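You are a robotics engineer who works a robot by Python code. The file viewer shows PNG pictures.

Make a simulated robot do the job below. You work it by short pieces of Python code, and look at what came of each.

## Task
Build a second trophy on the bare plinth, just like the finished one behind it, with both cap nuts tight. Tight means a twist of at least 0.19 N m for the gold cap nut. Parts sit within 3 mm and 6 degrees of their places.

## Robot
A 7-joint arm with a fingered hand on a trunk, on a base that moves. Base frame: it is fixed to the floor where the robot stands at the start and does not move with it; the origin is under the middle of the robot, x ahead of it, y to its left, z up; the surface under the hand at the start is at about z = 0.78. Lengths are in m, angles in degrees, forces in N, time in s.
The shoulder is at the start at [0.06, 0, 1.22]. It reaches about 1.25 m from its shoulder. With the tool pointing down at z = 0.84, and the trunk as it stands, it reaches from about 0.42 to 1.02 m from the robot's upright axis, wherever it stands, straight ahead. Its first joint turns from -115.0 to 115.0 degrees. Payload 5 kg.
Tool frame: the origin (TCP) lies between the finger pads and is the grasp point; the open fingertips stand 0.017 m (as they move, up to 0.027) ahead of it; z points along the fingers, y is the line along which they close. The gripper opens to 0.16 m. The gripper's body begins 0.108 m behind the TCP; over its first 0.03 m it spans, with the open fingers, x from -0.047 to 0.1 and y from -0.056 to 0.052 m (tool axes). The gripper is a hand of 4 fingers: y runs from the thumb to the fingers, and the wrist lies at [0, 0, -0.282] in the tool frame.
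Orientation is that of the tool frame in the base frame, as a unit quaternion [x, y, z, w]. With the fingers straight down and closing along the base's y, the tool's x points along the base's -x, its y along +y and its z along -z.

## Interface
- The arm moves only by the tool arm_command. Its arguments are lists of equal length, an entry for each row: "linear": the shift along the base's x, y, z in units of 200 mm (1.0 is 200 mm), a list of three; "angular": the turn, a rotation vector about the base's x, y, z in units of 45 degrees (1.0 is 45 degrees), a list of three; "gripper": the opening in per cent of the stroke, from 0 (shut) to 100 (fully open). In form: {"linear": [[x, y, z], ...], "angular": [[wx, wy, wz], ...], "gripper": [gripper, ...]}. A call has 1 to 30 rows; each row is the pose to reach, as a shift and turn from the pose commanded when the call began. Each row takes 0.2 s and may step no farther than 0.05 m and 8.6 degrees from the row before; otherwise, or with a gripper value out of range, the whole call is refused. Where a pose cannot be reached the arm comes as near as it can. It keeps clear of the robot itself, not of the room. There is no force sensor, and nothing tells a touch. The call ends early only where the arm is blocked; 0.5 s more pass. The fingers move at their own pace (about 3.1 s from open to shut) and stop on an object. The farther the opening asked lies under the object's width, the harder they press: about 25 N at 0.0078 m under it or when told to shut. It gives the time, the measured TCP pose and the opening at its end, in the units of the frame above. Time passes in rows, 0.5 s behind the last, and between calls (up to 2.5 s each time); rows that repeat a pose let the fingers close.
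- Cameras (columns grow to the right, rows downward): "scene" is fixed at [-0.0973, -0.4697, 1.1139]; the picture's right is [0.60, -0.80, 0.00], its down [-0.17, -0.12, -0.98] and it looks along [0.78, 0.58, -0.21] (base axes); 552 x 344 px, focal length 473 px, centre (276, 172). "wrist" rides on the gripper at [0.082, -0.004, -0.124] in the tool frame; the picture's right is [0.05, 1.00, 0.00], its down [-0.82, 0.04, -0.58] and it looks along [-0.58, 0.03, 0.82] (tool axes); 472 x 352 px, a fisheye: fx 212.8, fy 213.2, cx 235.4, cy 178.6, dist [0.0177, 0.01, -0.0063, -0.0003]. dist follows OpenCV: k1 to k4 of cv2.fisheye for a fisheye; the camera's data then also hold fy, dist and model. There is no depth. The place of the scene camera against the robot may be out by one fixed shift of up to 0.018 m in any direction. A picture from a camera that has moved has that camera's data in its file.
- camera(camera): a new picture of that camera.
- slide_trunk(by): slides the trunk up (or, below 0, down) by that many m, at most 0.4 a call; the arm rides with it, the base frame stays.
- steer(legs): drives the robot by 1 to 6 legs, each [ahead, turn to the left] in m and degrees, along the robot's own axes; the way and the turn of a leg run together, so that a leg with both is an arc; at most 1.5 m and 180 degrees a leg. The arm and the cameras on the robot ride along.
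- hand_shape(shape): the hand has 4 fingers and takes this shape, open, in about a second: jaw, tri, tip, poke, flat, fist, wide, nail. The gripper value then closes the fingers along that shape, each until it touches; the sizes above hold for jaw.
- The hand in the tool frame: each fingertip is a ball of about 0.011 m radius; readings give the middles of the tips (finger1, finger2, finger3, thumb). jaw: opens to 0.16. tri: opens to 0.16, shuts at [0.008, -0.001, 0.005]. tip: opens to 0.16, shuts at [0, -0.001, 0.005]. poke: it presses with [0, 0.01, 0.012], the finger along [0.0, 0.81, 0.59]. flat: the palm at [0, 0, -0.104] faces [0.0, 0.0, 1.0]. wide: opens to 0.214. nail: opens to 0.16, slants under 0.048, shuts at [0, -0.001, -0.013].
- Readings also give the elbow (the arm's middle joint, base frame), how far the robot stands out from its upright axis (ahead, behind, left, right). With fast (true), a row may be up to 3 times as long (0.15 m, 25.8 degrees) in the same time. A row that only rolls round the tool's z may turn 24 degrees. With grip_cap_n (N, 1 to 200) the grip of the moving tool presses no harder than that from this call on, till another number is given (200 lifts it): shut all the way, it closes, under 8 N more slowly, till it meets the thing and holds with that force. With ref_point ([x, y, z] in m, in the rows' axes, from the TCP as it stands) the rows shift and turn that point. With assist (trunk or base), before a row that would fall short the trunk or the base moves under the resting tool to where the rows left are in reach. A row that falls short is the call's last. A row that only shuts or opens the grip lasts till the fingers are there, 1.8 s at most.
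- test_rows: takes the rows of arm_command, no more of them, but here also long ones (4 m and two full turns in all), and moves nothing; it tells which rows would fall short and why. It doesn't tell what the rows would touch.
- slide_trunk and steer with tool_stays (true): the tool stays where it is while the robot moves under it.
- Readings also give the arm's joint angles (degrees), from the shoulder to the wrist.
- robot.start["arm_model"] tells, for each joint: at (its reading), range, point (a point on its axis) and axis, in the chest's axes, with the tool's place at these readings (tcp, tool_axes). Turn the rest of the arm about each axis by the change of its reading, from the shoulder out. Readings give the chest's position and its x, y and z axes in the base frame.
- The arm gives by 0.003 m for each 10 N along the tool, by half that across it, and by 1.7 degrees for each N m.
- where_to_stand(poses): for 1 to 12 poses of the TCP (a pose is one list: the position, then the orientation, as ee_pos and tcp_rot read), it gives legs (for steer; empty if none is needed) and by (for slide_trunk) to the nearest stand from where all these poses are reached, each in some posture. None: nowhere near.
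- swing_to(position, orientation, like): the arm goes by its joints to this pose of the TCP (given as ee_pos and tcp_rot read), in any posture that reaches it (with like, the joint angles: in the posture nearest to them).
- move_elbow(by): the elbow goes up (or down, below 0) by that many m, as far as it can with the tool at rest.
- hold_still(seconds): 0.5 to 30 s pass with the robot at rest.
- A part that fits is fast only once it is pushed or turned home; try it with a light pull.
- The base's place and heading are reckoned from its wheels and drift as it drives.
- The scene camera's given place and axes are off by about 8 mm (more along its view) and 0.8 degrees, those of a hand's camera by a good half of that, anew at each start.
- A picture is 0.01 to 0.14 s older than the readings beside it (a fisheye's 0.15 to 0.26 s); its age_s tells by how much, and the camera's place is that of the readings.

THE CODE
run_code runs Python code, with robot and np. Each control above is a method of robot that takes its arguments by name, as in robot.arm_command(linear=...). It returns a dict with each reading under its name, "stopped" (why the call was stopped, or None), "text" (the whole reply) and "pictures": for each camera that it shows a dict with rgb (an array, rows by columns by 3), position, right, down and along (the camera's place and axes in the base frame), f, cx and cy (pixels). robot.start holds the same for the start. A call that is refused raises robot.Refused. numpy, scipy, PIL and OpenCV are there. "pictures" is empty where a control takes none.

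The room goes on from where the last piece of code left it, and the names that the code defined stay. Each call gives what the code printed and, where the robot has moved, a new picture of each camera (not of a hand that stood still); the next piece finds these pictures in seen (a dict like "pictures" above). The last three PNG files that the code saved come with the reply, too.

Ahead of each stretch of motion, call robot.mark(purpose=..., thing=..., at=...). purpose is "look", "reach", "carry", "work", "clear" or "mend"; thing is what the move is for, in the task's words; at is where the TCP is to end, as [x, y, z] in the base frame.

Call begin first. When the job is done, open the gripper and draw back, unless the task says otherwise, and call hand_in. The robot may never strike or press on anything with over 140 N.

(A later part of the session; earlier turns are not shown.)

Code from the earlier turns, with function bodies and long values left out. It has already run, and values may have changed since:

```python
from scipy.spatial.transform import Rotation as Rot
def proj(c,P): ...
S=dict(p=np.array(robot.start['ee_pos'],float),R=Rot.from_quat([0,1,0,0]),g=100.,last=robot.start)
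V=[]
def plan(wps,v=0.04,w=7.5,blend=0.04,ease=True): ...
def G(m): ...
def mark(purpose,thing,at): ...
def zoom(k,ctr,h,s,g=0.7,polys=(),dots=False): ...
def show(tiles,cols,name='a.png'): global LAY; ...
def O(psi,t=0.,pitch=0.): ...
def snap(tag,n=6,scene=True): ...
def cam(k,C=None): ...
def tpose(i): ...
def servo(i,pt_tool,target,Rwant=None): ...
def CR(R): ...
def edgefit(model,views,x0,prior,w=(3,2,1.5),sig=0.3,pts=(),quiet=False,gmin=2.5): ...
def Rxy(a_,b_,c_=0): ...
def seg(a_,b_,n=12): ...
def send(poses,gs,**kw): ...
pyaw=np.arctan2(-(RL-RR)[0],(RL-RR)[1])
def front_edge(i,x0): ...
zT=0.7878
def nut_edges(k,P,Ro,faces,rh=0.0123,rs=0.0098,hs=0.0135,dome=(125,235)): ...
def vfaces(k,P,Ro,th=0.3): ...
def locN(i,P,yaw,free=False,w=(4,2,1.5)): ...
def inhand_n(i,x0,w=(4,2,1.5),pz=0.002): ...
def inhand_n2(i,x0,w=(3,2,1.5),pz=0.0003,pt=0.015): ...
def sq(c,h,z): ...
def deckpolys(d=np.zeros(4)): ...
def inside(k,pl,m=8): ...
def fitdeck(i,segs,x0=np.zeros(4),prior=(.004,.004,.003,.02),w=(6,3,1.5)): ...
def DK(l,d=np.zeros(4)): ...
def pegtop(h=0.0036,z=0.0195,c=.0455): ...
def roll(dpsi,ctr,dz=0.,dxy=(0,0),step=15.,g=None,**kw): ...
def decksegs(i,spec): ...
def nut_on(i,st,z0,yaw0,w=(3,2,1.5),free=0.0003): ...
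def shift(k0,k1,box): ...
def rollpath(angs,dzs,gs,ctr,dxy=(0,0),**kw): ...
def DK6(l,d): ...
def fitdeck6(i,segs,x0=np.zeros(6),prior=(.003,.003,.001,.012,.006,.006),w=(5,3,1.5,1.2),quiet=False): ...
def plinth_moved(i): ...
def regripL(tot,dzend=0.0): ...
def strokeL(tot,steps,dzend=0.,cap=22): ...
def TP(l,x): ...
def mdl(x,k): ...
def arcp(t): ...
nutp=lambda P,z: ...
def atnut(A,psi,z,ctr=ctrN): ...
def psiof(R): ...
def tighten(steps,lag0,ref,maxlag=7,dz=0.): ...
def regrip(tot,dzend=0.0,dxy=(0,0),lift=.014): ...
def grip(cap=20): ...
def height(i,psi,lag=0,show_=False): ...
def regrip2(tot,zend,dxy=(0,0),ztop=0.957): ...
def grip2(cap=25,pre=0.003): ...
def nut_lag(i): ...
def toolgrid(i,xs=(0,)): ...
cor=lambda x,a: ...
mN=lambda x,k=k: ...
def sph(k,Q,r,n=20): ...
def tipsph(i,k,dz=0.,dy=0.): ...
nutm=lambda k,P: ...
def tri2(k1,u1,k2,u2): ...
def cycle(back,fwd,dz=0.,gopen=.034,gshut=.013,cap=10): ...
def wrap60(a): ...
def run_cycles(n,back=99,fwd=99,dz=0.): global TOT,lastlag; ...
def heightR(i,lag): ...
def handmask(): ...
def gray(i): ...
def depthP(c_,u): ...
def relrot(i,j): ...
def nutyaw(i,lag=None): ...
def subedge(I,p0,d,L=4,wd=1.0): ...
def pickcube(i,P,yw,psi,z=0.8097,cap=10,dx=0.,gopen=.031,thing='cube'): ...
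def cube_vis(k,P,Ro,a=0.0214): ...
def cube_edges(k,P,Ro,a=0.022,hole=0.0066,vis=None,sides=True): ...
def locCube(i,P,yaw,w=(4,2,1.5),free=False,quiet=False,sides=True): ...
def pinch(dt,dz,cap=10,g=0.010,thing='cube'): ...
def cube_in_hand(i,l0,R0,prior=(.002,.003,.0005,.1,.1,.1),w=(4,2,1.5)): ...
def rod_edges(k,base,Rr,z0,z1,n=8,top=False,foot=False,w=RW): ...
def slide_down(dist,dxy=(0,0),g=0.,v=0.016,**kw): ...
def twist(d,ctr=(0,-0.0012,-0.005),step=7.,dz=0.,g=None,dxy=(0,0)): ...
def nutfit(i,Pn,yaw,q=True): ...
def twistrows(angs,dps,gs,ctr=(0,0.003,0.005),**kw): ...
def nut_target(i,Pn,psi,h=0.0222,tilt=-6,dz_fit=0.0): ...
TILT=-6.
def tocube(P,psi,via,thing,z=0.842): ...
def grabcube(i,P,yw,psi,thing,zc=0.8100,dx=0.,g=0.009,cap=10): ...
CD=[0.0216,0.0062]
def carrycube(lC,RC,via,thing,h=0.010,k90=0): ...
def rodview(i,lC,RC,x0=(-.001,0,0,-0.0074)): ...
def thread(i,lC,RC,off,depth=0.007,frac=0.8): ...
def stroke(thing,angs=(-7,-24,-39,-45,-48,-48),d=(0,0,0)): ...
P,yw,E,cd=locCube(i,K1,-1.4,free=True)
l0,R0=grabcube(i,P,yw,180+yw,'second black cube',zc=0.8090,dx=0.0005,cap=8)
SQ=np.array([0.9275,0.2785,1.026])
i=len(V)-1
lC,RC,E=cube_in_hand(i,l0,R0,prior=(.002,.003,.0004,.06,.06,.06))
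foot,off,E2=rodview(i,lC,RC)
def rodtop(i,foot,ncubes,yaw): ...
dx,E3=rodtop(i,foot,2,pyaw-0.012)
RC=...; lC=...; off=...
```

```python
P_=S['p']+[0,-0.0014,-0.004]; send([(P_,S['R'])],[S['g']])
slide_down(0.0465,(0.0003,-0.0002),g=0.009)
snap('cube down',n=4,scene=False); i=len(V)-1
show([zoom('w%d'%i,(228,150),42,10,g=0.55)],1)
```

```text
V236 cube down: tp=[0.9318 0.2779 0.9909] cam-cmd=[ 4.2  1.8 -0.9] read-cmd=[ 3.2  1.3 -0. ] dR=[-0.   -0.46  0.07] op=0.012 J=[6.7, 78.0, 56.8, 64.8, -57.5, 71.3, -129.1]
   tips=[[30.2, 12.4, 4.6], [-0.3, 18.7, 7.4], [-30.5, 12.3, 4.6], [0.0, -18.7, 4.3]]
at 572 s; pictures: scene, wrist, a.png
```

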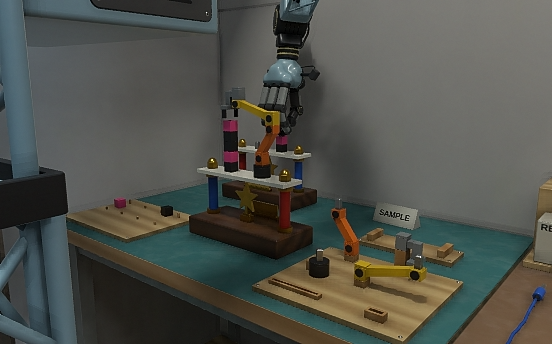

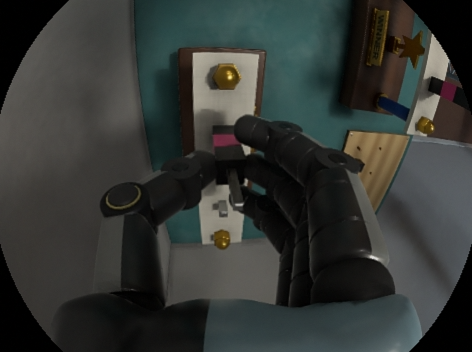

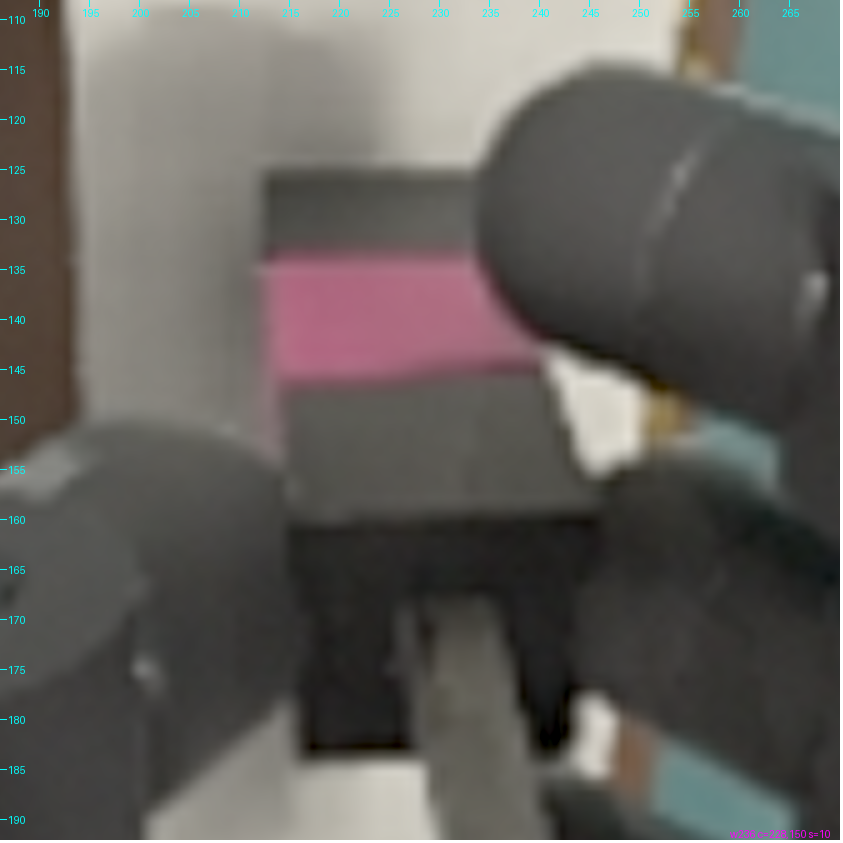

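```python
def leavecube(thing):
    P_=S['p'].copy(); mark('clear',thing,np.r_[P_[:2],1.06]+S['off'])
    send([(P_+[0,0,z],S['R']) for z in (-.0005,0,.006)],[G(.026),G(.034),G(.036)])
leavecube('second black cube')
K2=np.array([0.6329,0.4148,zT]); p0=S['p'].copy()
tocube(K2,79.7,[np.r_[p0[:2],1.035],np.r_[p0[0]-.003,p0[1]+.01,1.066],(0.80,0.41,1.04),(0.68,0.44,0.95)],'third black cube'); i=len(V)-1
P,yw,E,cd=locCube(i,K2,-10.3,free=True); print(P,yw,cd)
show([zoom('w%d'%i,P+[0,0,.011],30,10,polys=E,dots=True),zoom('w%d'%i,P+[0,0,.011],75,4)],2)
```

```text
every row is in reach (15 rows)
V237 over cube: tp=[0.637  0.4158 0.8393] cam-cmd=[ 4.9  2.6 -3.2] read-cmd=[ 3.3  3.5 -1.7] dR=[-0.39 -0.15  0.27] op=0.0354 J=[-5.1, 77.4, 46.3, 98.1, -71.9, 44.7, -81.2]
   tips=[[29.6, 27.8, 5.5], [-0.3, 28.2, 6.5], [-29.9, 27.8, 6.1], [0.5, -29.7, 3.6]]
edgefit rms 0.79 x [ 0.6343  0.4109 -0.1548  0.021   0.0057] sd [0.0001 0.0001 0.0086 0.0001 0.0002]
[0.6343 0.4109 0.7878] -8.86780781106828 [0.021  0.0057]
at 577 s; pictures: scene, wrist, a.png
```

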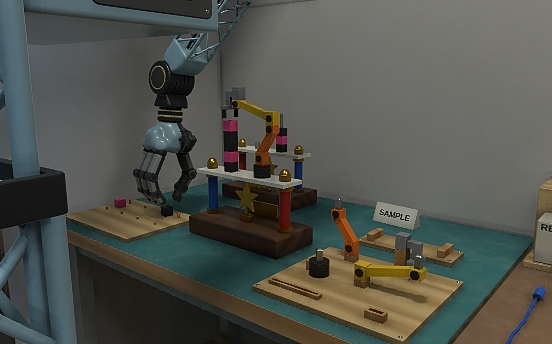

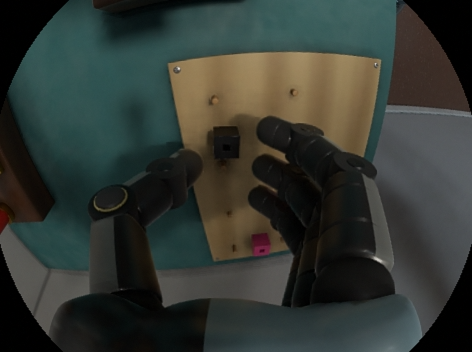

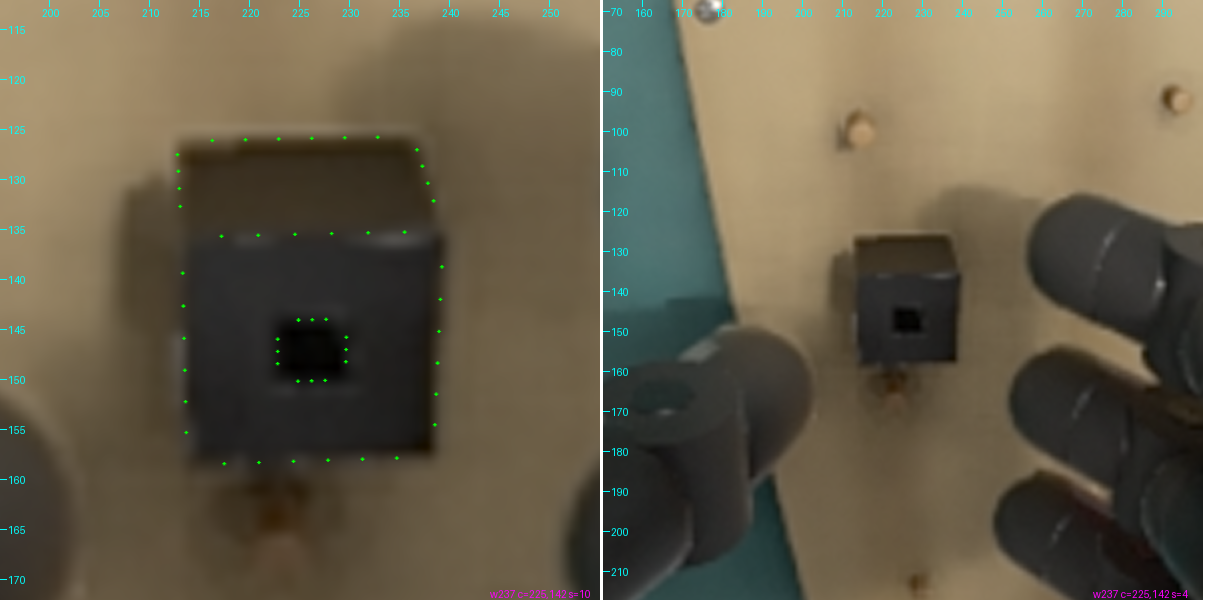

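```python
l0,R0=grabcube(i,P+[0.0002,0.0016,0],-9.6,90-9.6,'third black cube',zc=0.8097,dx=0.0,cap=8)
```

```text
servo z 0.8135712930648623
V238 cube pinched: tp=[0.6352 0.4123 0.8096] cam-cmd=[ 3.6  2.8 -0.1] read-cmd=[2.  2.8 1.1] dR=[-0.23 -0.44  0.01] op=0.0201 J=[-5.9, 79.3, 44.1, 97.1, -73.8, 42.4, -80.9]
   tips=[[30.6, 18.0, 5.2], [0.7, 20.7, 6.4], [-30.0, 16.7, 5.5], [0.3, -20.2, 3.2]]
[0.6329 0.4161 0.7878] -6.406368768189718 in tool [-3.3  2.5  5.1]
at 580 s; pictures: scene, wrist, a.png
```

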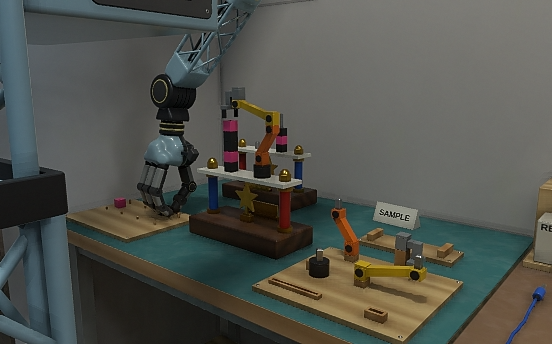

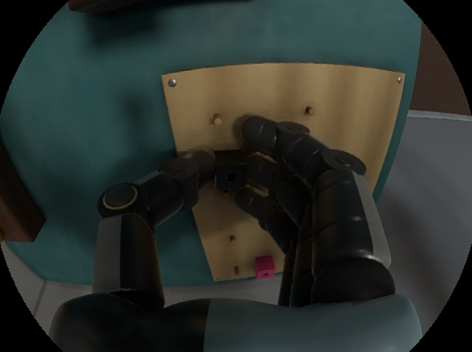

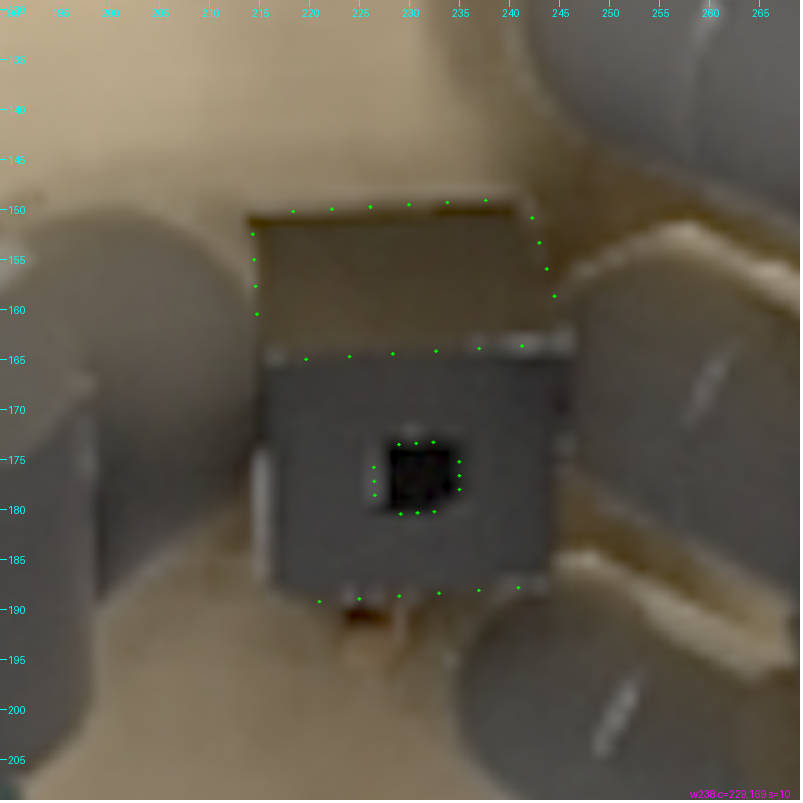

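```python
mark('carry','third black cube',SQ+[0,0,.03])
P_=S['p'].copy(); send([(P_+[0,0,z],S['R']) for z in (0,.001,.005,.012)],[S['g']]*4)
t=np.array(S['last']['fingertips'])*1000; print(t.round(1).tolist())
if t[1,1]-t[3,1]>36:
    carrycube(l0,R0,[(0.67,0.455,0.94),(0.80,0.41,1.06)],'third black cube',h=0.010)
    i=len(V)-1
    lC,RC,E=cube_in_hand(i,l0,R0,prior=(.002,.003,.0004,.08,.08,.08))
    foot,off,E2=rodview(i,lC,RC,x0=(-.001,0,0,-0.013))
    show([zoom('w%d'%i,(225,100),70,6,g=0.9,polys=E2,dots=True),zoom('w%d'%i,(228,150),42,10,g=0.6,polys=E2+E,dots=True)],2)
```

```text
[[29.8, 17.1, 5.2], [0.7, 20.7, 6.4], [-29.9, 15.4, 5.2], [0.3, -20.2, 3.2]]
83.47522103354595 [0.9301 0.2748 1.0578] every row is in reach (14 rows)
V239 cube over rod: tp=[0.9323 0.2757 1.0549] cam-cmd=[ 5.2  2.4 -2.4] read-cmd=[ 4.   1.7 -1.8] dR=[-0.14 -0.14 -0.12] op=0.0187 J=[8.6, 73.5, 58.8, 67.5, -55.9, 72.6, -125.8]
   tips=[[29.8, 17.1, 5.2], [0.2, 20.3, 5.6], [-29.9, 15.4, 5.2], [-0.4, -21.6, 4.0]]
edgefit rms 0.72 x [-0.0001 -0.001   0.0004 -0.0184  0.0011  0.0175] sd [0.0002 0.0001 0.0003 0.0154 0.0074 0.0134]
cube in tool [-3.4  0.9 11.6] turn [-1.1  0.1  1. ] up in tool [-0.006  0.082 -0.997]
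edgefit rms 0.46 x [ 0.0001  0.0008  0.001  -0.016 ] sd [0.0002 0.0001 0.0006 0.0024]
foot [0.9287 0.28   0.9228] offset mm [ 1.7 -0.6  5.9] cube axis [-0.2  1.1 -4.5] deck yaw -3.6
at 584 s; pictures: scene, wrist, a.png
```

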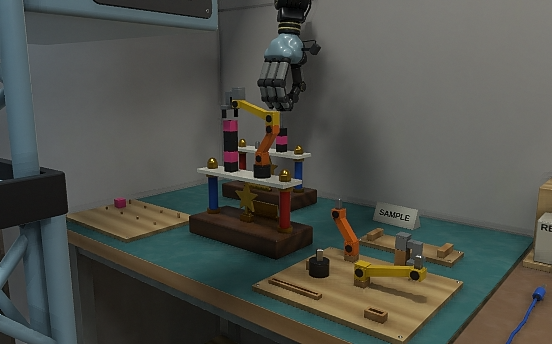

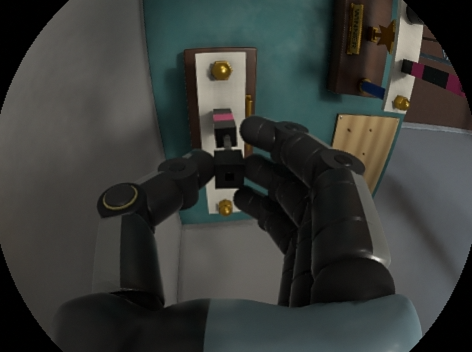

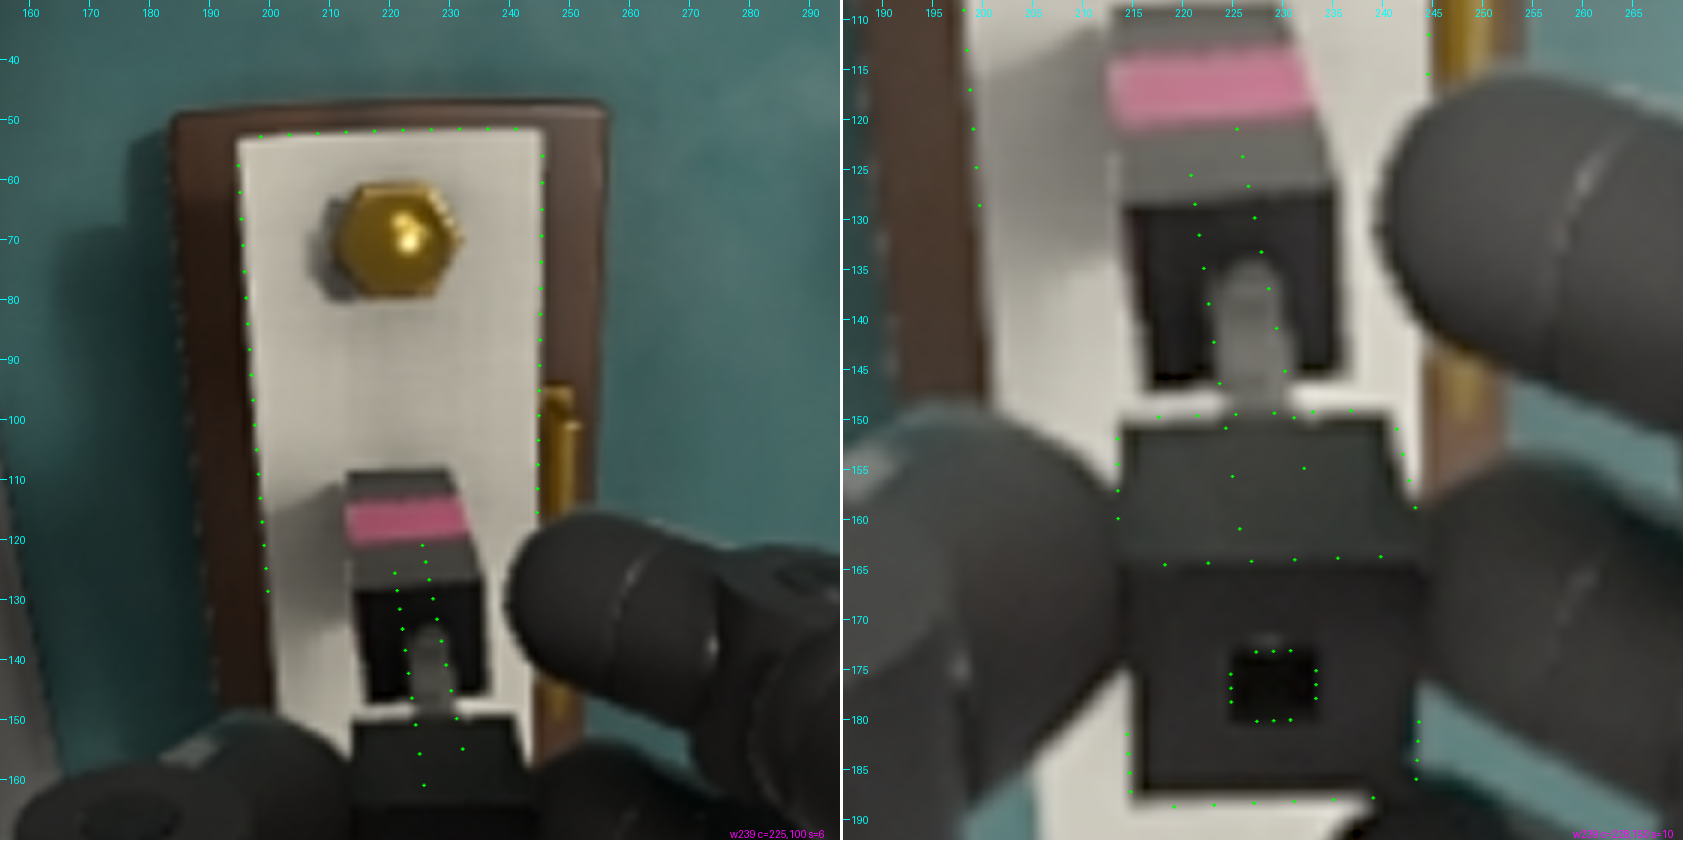

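```python
def rodview(i,lC,RC,x0=(-.001,0,0,-0.014)):
    k='w%d'%i; segs=decksegs(i,[('+x',-0.12,-0.03),('-x',-0.12,-0.045),('-y',-0.025,0.025)])
    xd,Ed=fitdeck(i,segs,x0=x0,prior=(.004,.004,.002,.01))
    foot=DK([-0.0006,-0.0452,0],xd); p,R=tpose(i); cb=p+R.apply(lC+RC.apply([0,0,-CD[0]/2])); off=cb-foot-[0,0,.104]
    print('foot',foot,'offset mm',(off*1000).round(1),'cube axis',(R*RC).as_euler('xyz',degrees=True).round(1),'deck yaw',np.degrees(pyaw+xd[3]).round(1))
    return foot,off,Ed+rod_edges(k,foot,Rot.from_euler('z',pyaw+xd[3]),0.06,min(.104,cb[2]-foot[2]),6)
lC,RC,off=thread(i,lC,RC,np.array([0.0019,-0.0001,0.0059]))
```

```text
V240 cube on tip: tp=[0.9293 0.2748 1.0444] cam-cmd=[ 4.5  1.4 -0.1] read-cmd=[ 3.6  1.5 -0.5] dR=[-0.19 -0.22 -0.18] op=0.0181 J=[8.8, 73.4, 57.9, 69.3, -56.8, 70.5, -124.6]
   tips=[[29.9, 16.1, 5.3], [-0.9, 17.2, 4.6], [-29.9, 15.4, 5.2], [0.3, -20.4, 3.1]]
edgefit rms 0.74 x [-0.001  -0.0004  0.0007 -0.0401 -0.0261  0.0119] sd [0.0003 0.0001 0.0005 0.0144 0.0081 0.0125]
cube in tool [-4.4  0.5 12.4] turn [-2.3 -1.5  0.7] up in tool [ 0.019  0.042 -0.999]
edgefit rms 0.61 x [-0.0003  0.0002  0.0004 -0.0171] sd [0.0002 0.0001 0.0006 0.0026]
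foot [0.928  0.279  0.9222] offset mm [-0.1  0.7 -4.9] cube axis [ 1.4  2.4 -5.3] deck yaw -3.7
at 586 s; pictures: scene, wrist, a.png
```

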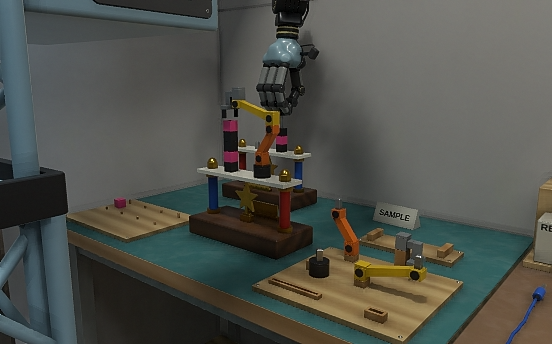

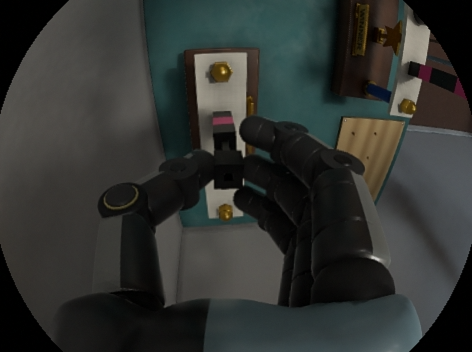

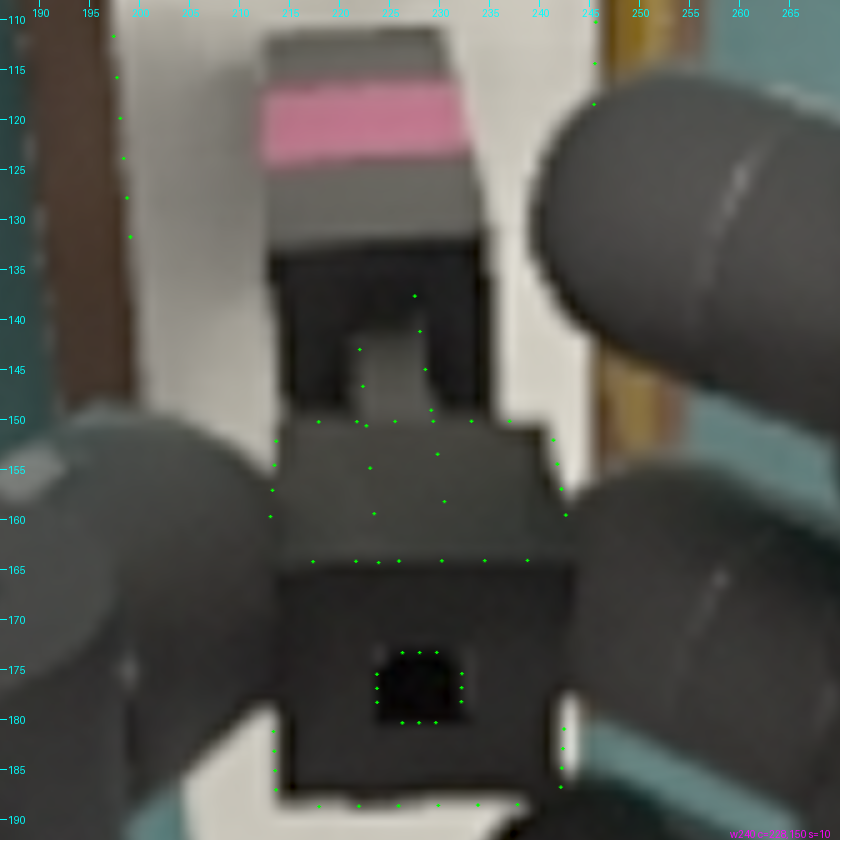

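```python
twistrows([.5,1.2,1.5,1.5,1.5],[(-.0005,.0004,-z) for z in(.006,.016,.026,.0315,.0328)],[0.009]*5,ctr=(-0.004,0.0005,0.012))
snap('cube down',n=3,scene=False); j=len(V)-1
ok=(V[j]['p']-V[j]['cp'])[2]<0.003
if ok:
    leavecube('third black cube')
    P2=np.array([0.6095,0.572,zT]); p0=S['p'].copy()
    tocube(P2,81,[np.r_[p0[:2],1.04],np.r_[p0[0]-.003,p0[1]+.01,1.066],(0.81,0.43,1.04),(0.68,0.54,0.94)],'second pink cube'); i=len(V)-1
    P,yw,E,cd=locCube(i,P2,-9,free=True); print(P,yw,cd)
    show([zoom('w%d'%j,(228,150),30,10,g=0.55),zoom('w%d'%i,P+[0,0,.011],30,10,polys=E,dots=True),zoom('w%d'%i,P+[0,0,.011],75,4)],3)
```

```text
V241 cube down: tp=[0.928  0.2749 1.0112] cam-cmd=[ 3.5  1.  -0.5] read-cmd=[ 2.8  2.4 -0.6] dR=[-0.31 -0.37  0.17] op=0.017 J=[8.5, 75.7, 57.7, 69.1, -58.9, 69.2, -125.6]
   tips=[[29.9, 16.1, 5.3], [-0.9, 17.2, 4.6], [-30.2, 14.9, 4.9], [0.3, -20.2, 4.0]]
every row is in reach (16 rows)
V242 over cube: tp=[0.6153 0.5707 0.8397] cam-cmd=[ 6.5  0.3 -2.8] read-cmd=[ 5.   0.6 -2.9] dR=[-0.06 -0.51  0.34] op=0.0361 J=[-19.4, 82.2, 49.3, 82.0, -66.2, 50.6, -82.8]
   tips=[[30.2, 27.5, 5.9], [0.2, 27.7, 5.7], [-30.1, 28.4, 6.0], [-0.5, -30.6, 3.8]]
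edgefit rms 0.73 x [ 0.6105  0.572  -0.1495  0.0219  0.006 ] sd [0.0001 0.0001 0.0086 0.0001 0.0002]
[0.6105 0.572  0.7878] -8.565004357276818 [0.0219 0.006 ]
at 592 s; pictures: scene, wrist, a.png
```

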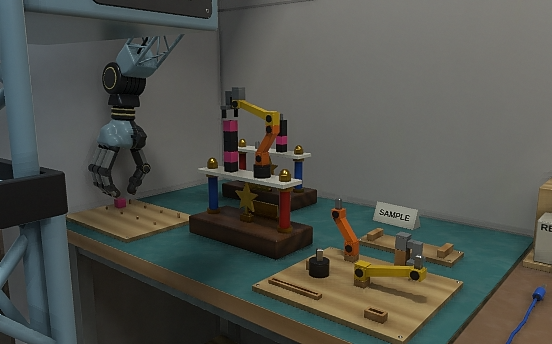

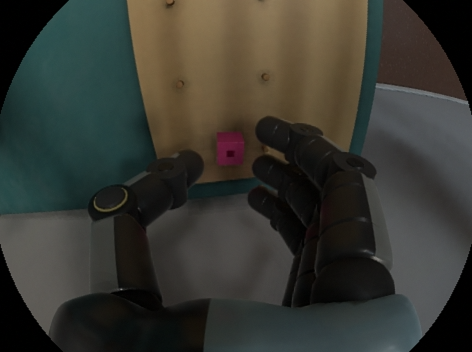

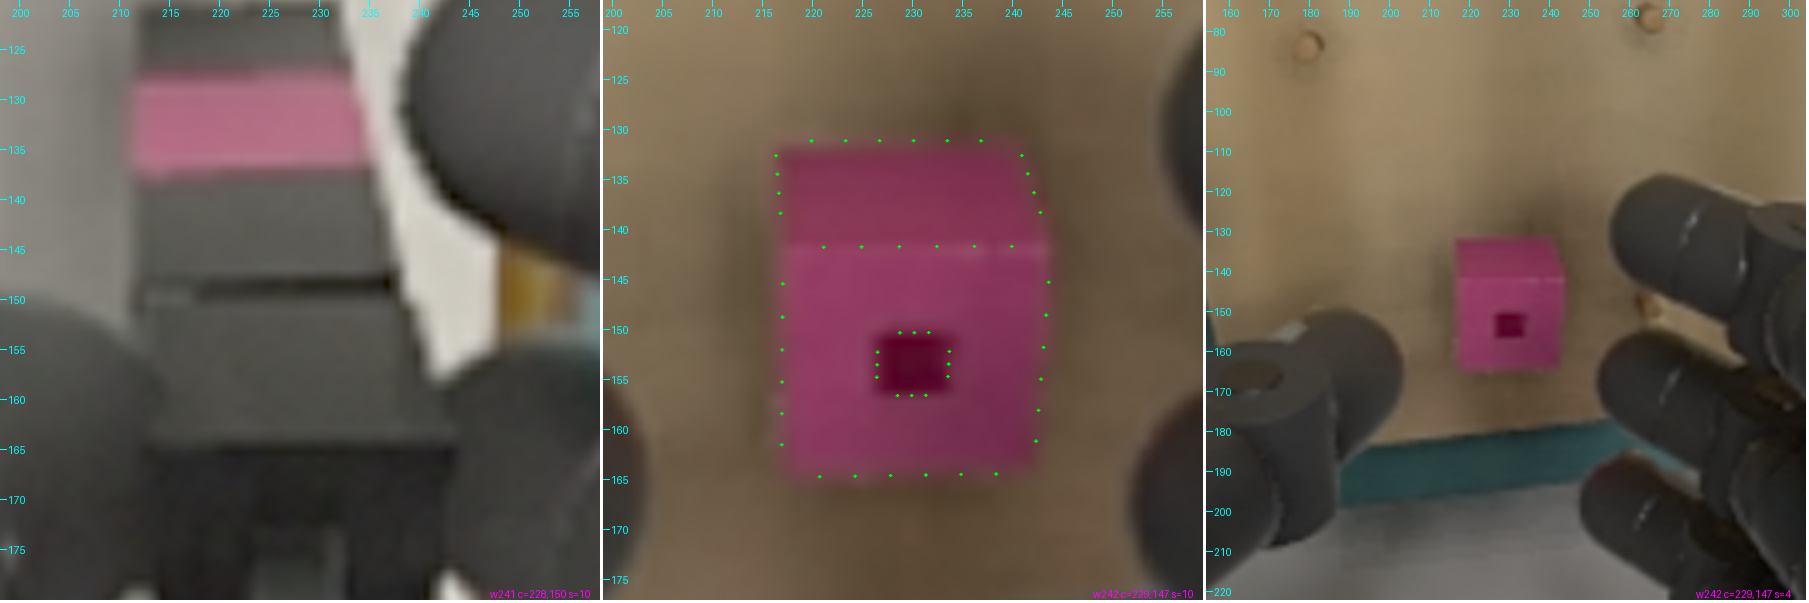

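```python
def grabcube2(i,P,yw,psi,thing,zc,dx,dy,g=0.009,cap=9):
    Rw=O(psi,TILT); pc,Rc=servo(i,[dx,dy,0.005],np.r_[P[:2],0.8056],Rw); print('servo z',pc[2]); pc[2]=zc
    mark('reach',thing,pc+S['off'])
    ps,gs=plan([(np.r_[pc[:2],pc[2]+0.018],Rc,G(.030)),(pc,Rc,G(.029))],0.011,5,0.008,True)
    send(ps+[(pc,Rc)]*4,list(gs)+[G(g)]*4,grip_cap_n=cap)
    snap('cube pinched',n=6,scene=False); j=len(V)-1
    P2,yw2,E,cd=locCube(j,P,yw,sides=False,quiet=True); p,R=tpose(j); print(P2,yw2,'in tool',(R.inv().apply(P2+[0,0,.017]-p)*1000).round(1))
    show([zoom('w%d'%j,P2+[0,0,.011],40,10,polys=E,dots=True,g=0.5)],1)
    return R.inv().apply(P2+[0,0,CD[0]/2]-p),R.inv()*Rxy(0,0,np.radians(yw2))
l0,R0=grabcube2(i,P,yw,90+yw,'second pink cube',0.8112,-0.0005,0.0006)
```

```text
servo z 0.8132978173132442
V243 cube pinched: tp=[0.6091 0.5719 0.8114] cam-cmd=[4.1 0.7 0.2] read-cmd=[ 2.9  0.6 -0.6] dR=[-0.26 -0.48 -0.01] op=0.0165 J=[-20.1, 84.9, 48.9, 80.3, -67.4, 50.2, -82.8]
   tips=[[29.8, 13.4, 4.5], [-0.3, 20.5, 7.4], [-30.6, 14.1, 5.7], [0.2, -20.0, 3.3]]
[0.6131 0.5728 0.7878] -7.284983585739807 in tool [-1.6 -4.5  6.1]
at 595 s; pictures: scene, wrist, a.png
```

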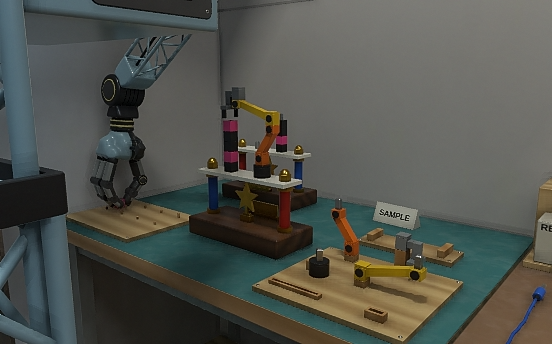

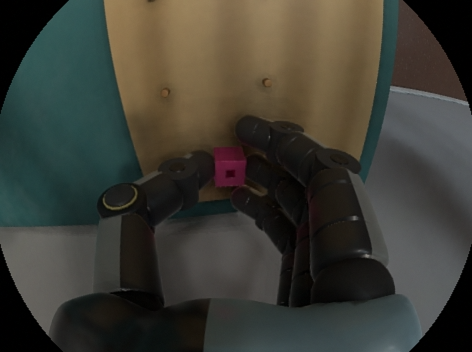

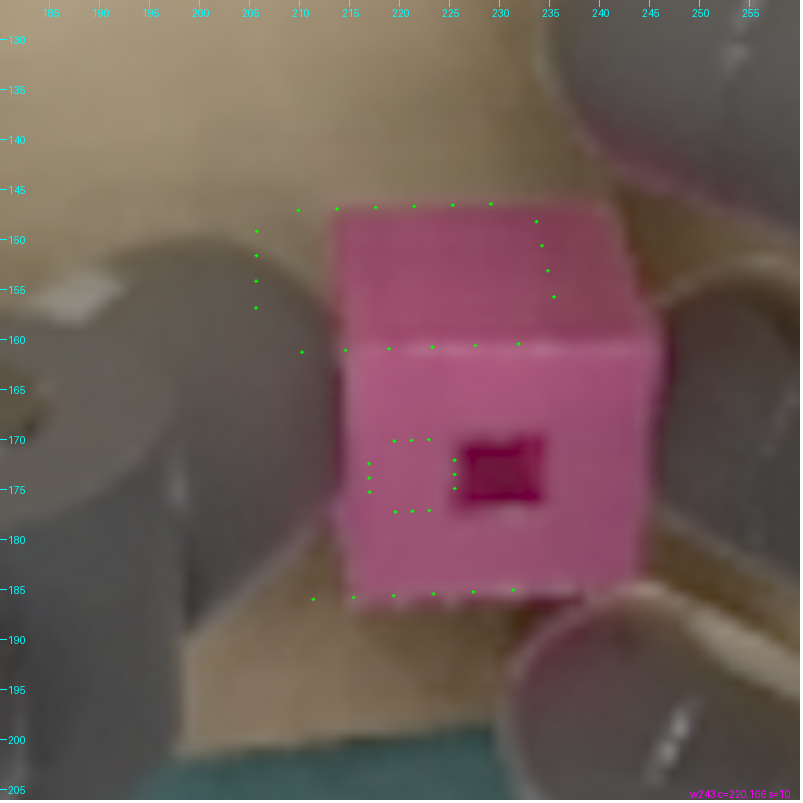

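```python
j=len(V)-1; p,R=tpose(j); Pg=p+R.apply([-0.0016,0.0015,0.006])
P2_,yw2,E,cd=locCube(j,Pg,-8,sides=False,w=(2,1.5)); print((R.inv().apply(P2_+[0,0,.017]-p)*1000).round(1),yw2)
l0,R0=R.inv().apply(P2_+[0,0,CD[0]/2]-p),R.inv()*Rxy(0,0,np.radians(yw2)); DYAW=-0.016; SQ=np.array([0.9268,0.2785,1.0275])
carrycube(l0,R0,[(0.66,0.54,0.94),(0.81,0.42,1.06)],'second pink cube',h=0.009)
i=len(V)-1
lC,RC,E=cube_in_hand(i,l0,R0,prior=(.002,.003,.0004,.08,.08,.08))
foot,off,E2=rodview(i,lC,RC)
top=lambda x,k='w%d'%i:[foot+[x[0],x[1],0]+Rot.from_euler('z',x[2]).apply(seg(a,b,5)) for a,b in [([-.009,-.0108,.0864],[.009,-.0108,.0864]),([.0108,-.009,.0864],[.0108,-.001,.0864]),([-.0108,-.009,.0864],[-.0108,-.001,.0864])]]
xt=edgefit(top,['w%d'%i],np.array([0,0,pyaw+DYAW]),np.array([.002,.002,.06]),w=(2.5,1.5))
show([zoom('w%d'%i,(225,100),70,6,g=0.9,polys=E2,dots=True),zoom('w%d'%i,(228,150),42,10,g=0.6,polys=top(xt)+E+E2[-2:],dots=True)],2)
```

```text
edgefit rms 0.89 x [ 0.6068  0.5736 -0.1151  0.0216  0.0062] sd [0.0001 0.0001 0.0117 0.     0.    ]
[-1.4  1.9  6.8] -6.596330715295371
84.0748528305457 [0.9292 0.2768 1.0601] every row is in reach (16 rows)
V244 cube over rod: tp=[0.9312 0.2759 1.058 ] cam-cmd=[ 5.   0.6 -1.6] read-cmd=[ 3.8  1.4 -0.7] dR=[-0.02 -0.24  0.27] op=0.0149 J=[8.3, 73.5, 58.8, 67.1, -55.9, 73.4, -126.6]
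   tips=[[29.8, 13.4, 4.5], [0.0, 20.3, 6.6], [-29.6, 12.2, 4.9], [0.0, -20.7, 4.2]]
edgefit rms 0.70 x [ 0.0003 -0.0012 -0.0003  0.0334  0.0069  0.0532] sd [0.0002 0.0001 0.0003 0.0133 0.0075 0.0116]
cube in tool [-1.1 -0.  12.7] turn [1.9 0.4 3. ] up in tool [-0.01   0.138 -0.99 ]
edgefit rms 0.52 x [-0.     -0.0005  0.0025 -0.015 ] sd [0.0002 0.0001 0.0006 0.0025]
foot [0.9283 0.2783 0.9243] offset mm [ 2.  -1.4  6.2] cube axis [-0.7 -1.9 -6.5] deck yaw -3.5
edgefit rms 0.59 x [-0.0001  0.0004 -0.058 ] sd [0.0001 0.0002 0.0214]
at 599 s; pictures: scene, wrist, a.png
```

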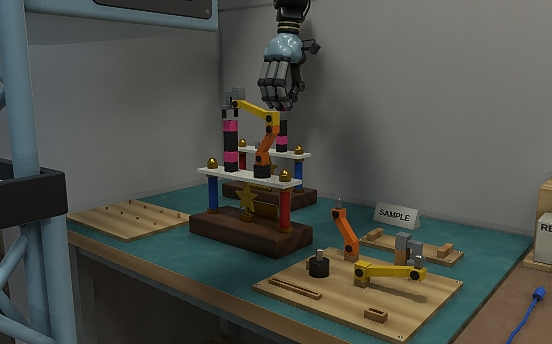

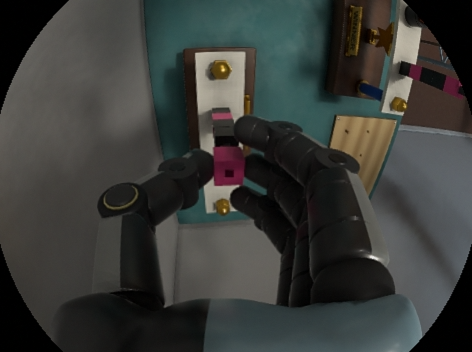

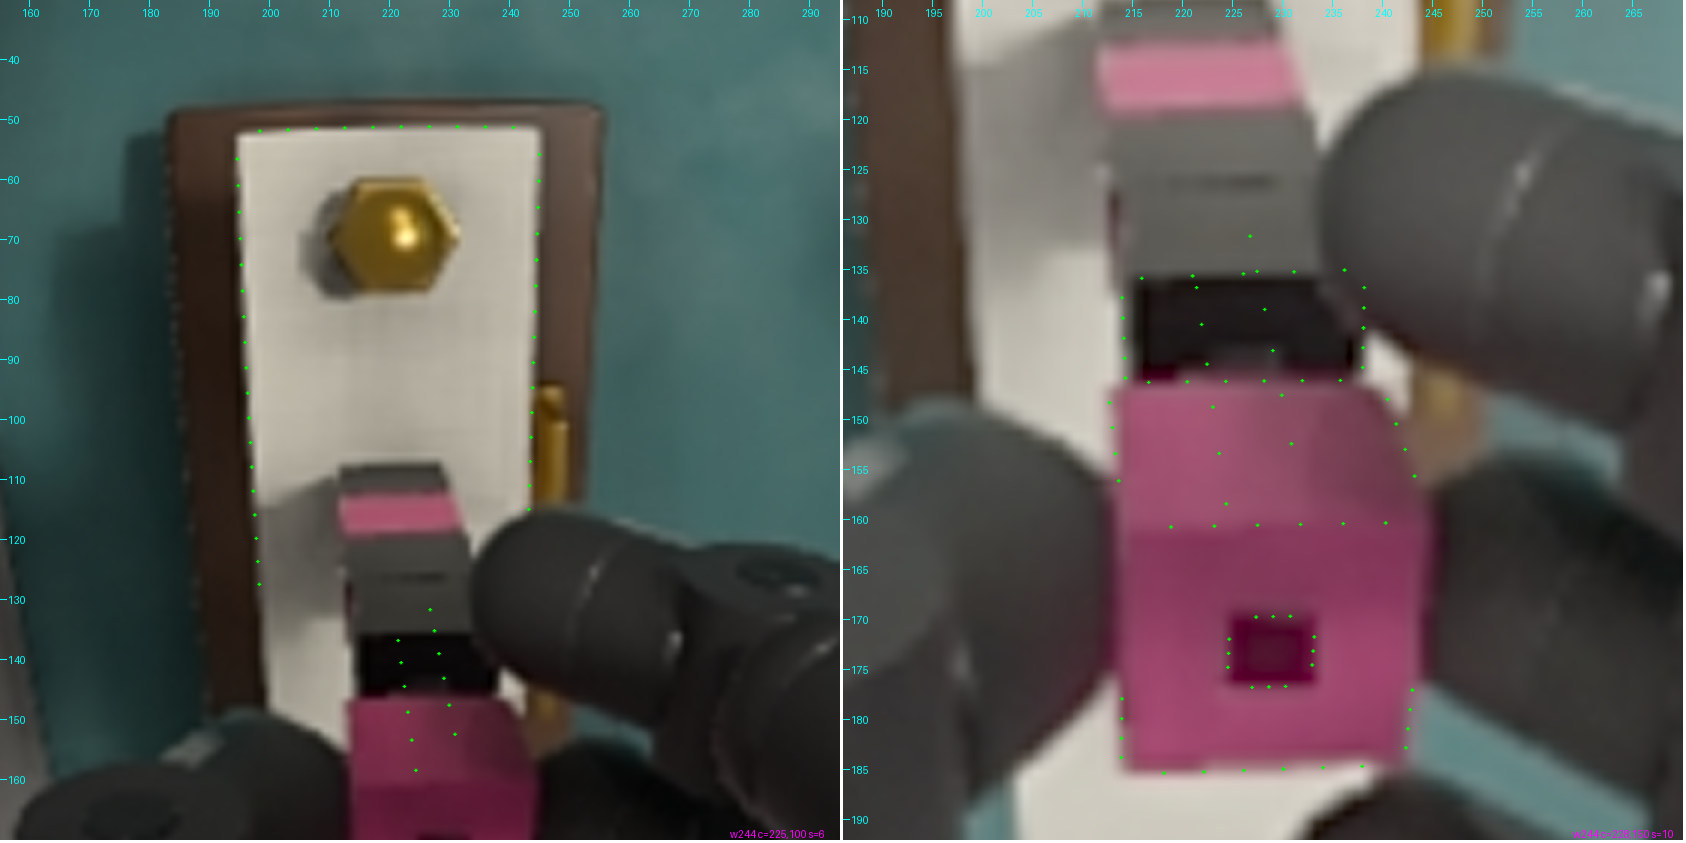

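```python
def thread(i,lC,RC,off,depth=0.007,frac=0.7,dyaw=0.):
    p,R=tpose(i); lb=lC+RC.apply([0,0,-CD[0]/2]); up=(R*RC).apply([0,0,1]); dR=Rot.from_euler('z',dyaw,degrees=True)*Rot.from_rotvec(frac*np.cross(up,[0,0,1]))
    Rn=dR*S['R']; A=S['p']+S['R'].apply(lb)-np.r_[off[:2],0]; P_=A-Rn.apply(lb); h=off[2]
    zs=[-(h-.004)*.6 if h>.004 else 0,-max(0,h-.0035),-max(0,h-.002),-h-.001,-h-.004,-h-depth,-h-depth]
    send([(P_+[0,0,z],Rn) for z in zs],[S['g']]*len(zs)); snap('cube on tip',n=6,scene=False); j=len(V)-1
    l2,R2,E=cube_in_hand(j,lC,RC,prior=(.002,.003,.0012,.1,.1,.1)); foot,off2,E2=rodview(j,l2,R2)
    show([zoom('w%d'%j,(228,150),42,10,g=0.6,polys=E,dots=True)],1); return l2,R2,off2
lC,RC,off=thread(i,lC,RC,np.array([0.0018,-0.0011,0.0065]),dyaw=2.5,depth=0.008)
```

```text
V245 cube on tip: tp=[0.9315 0.2784 1.0438] cam-cmd=[ 6.5  2.1 -1.2] read-cmd=[4.1 1.7 0.4] dR=[-0.05 -0.33  0.23] op=0.0129 J=[7.8, 74.8, 58.8, 65.9, -55.6, 73.9, -129.8]
   tips=[[30.3, 12.8, 5.1], [-0.1, 18.0, 6.7], [-30.0, 12.1, 4.7], [0.1, -18.7, 4.0]]
edgefit rms 0.95 x [ 0.0001 -0.0001 -0.0007 -0.04    0.0278 -0.0157] sd [0.0003 0.0001 0.0005 0.0154 0.0075 0.0117]
cube in tool [-1.  -0.2 12. ] turn [-2.3  1.6 -0.9] up in tool [-0.035  0.098 -0.995]
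edgefit rms 0.59 x [ 0.0014  0.0008 -0.     -0.014 ] sd [0.0002 0.0001 0.0006 0.0025]
foot [0.9298 0.2796 0.9218] offset mm [ 0.1 -0.4 -4.7] cube axis [-1.7  1.6 -3. ] deck yaw -3.5
at 600 s; pictures: scene, wrist, a.png
```

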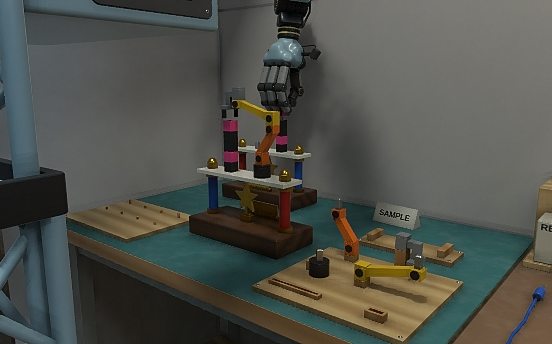

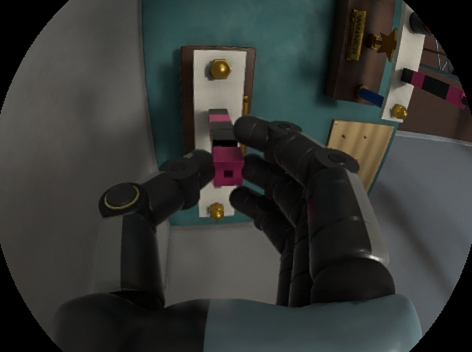

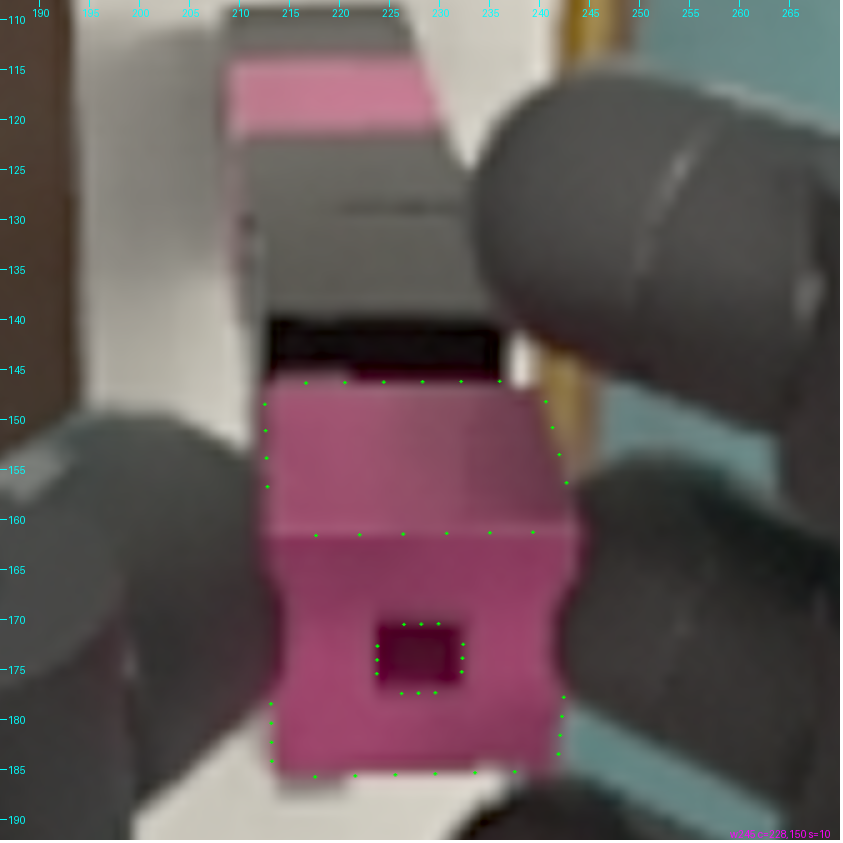

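```python
P_=S['p']+[-0.0004,-0.0003,0]
send([(P_+[0,0,-z],S['R']) for z in (.005,.010,.0128,.0135)],[S['g']]*4)
snap('tower done',n=6); i=len(V)-1
show([zoom('w%d'%i,(228,150),42,10,g=0.6)],1,'b.png')
Pc=np.array([0.60,-0.16,zT]); c=[]
for j,v in enumerate(V):
    k='w%d'%j; c_=cam(k); u=proj(c_,Pc)[0]; d=np.linalg.norm(c_['position']-Pc)
    if d<0.55 and np.hypot(u[0]-235,u[1]-178)<225 and 0<u[1]<300: c.append((j,v['tag'],round(d,2),u.round().tolist(),c_['position'].round(2).tolist()))
for x in c: print(x)
```

```text
V246 tower done: tp=[0.9298 0.2767 1.033 ] cam-cmd=[5.2 0.7 1.5] read-cmd=[4.3 0.8 2.1] dR=[-0.02 -0.43  0.07] op=0.012 J=[7.8, 75.4, 58.2, 66.1, -55.9, 72.9, -129.6]
   tips=[[29.8, 10.4, 4.9], [-0.1, 18.0, 6.7], [-29.2, 10.9, 4.7], [0.1, -18.7, 4.0]]
(0, 'start', np.float64(0.49), [142.0, 52.0], [0.59, 0.03, 1.24])
(1, 'way1', np.float64(0.47), [208.0, 123.0], [0.51, -0.01, 1.23])
(2, 'above plate', np.float64(0.36), [314.0, 157.0], [0.46, -0.0, 1.08])
(3, 'at plate', np.float64(0.26), [338.0, 218.0], [0.47, 0.01, 0.93])
(4, 'plate gripped', np.float64(0.26), [335.0, 217.0], [0.47, 0.01, 0.94])
(5, 'plate lifted', np.float64(0.33), [309.0, 170.0], [0.47, 0.01, 1.03])
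(6, 'before drive', np.float64(0.39), [211.0, 146.0], [0.62, 0.02, 1.14])
(7, 'after drive', np.float64(0.41), [157.0, 149.0], [0.72, 0.02, 1.13])
(16, 'at star', np.float64(0.24), [352.0, 80.0], [0.45, -0.14, 0.97])
(17, 'star lifted', np.float64(0.31), [294.0, 69.0], [0.47, -0.13, 1.07])
(67, 'above deck', np.float64(0.29), [79.0, 157.0], [0.78, -0.05, 0.98])
(68, 'at deck', np.float64(0.26), [58.0, 183.0], [0.79, -0.05, 0.94])
(69, 'deck gripped', np.float64(0.26), [59.0, 183.0], [0.79, -0.05, 0.94])
(70, 'deck lifted', np.float64(0.28), [74.0, 168.0], [0.78, -0.05, 0.97])
at 601 s; pictures: scene, wrist, b.png
```

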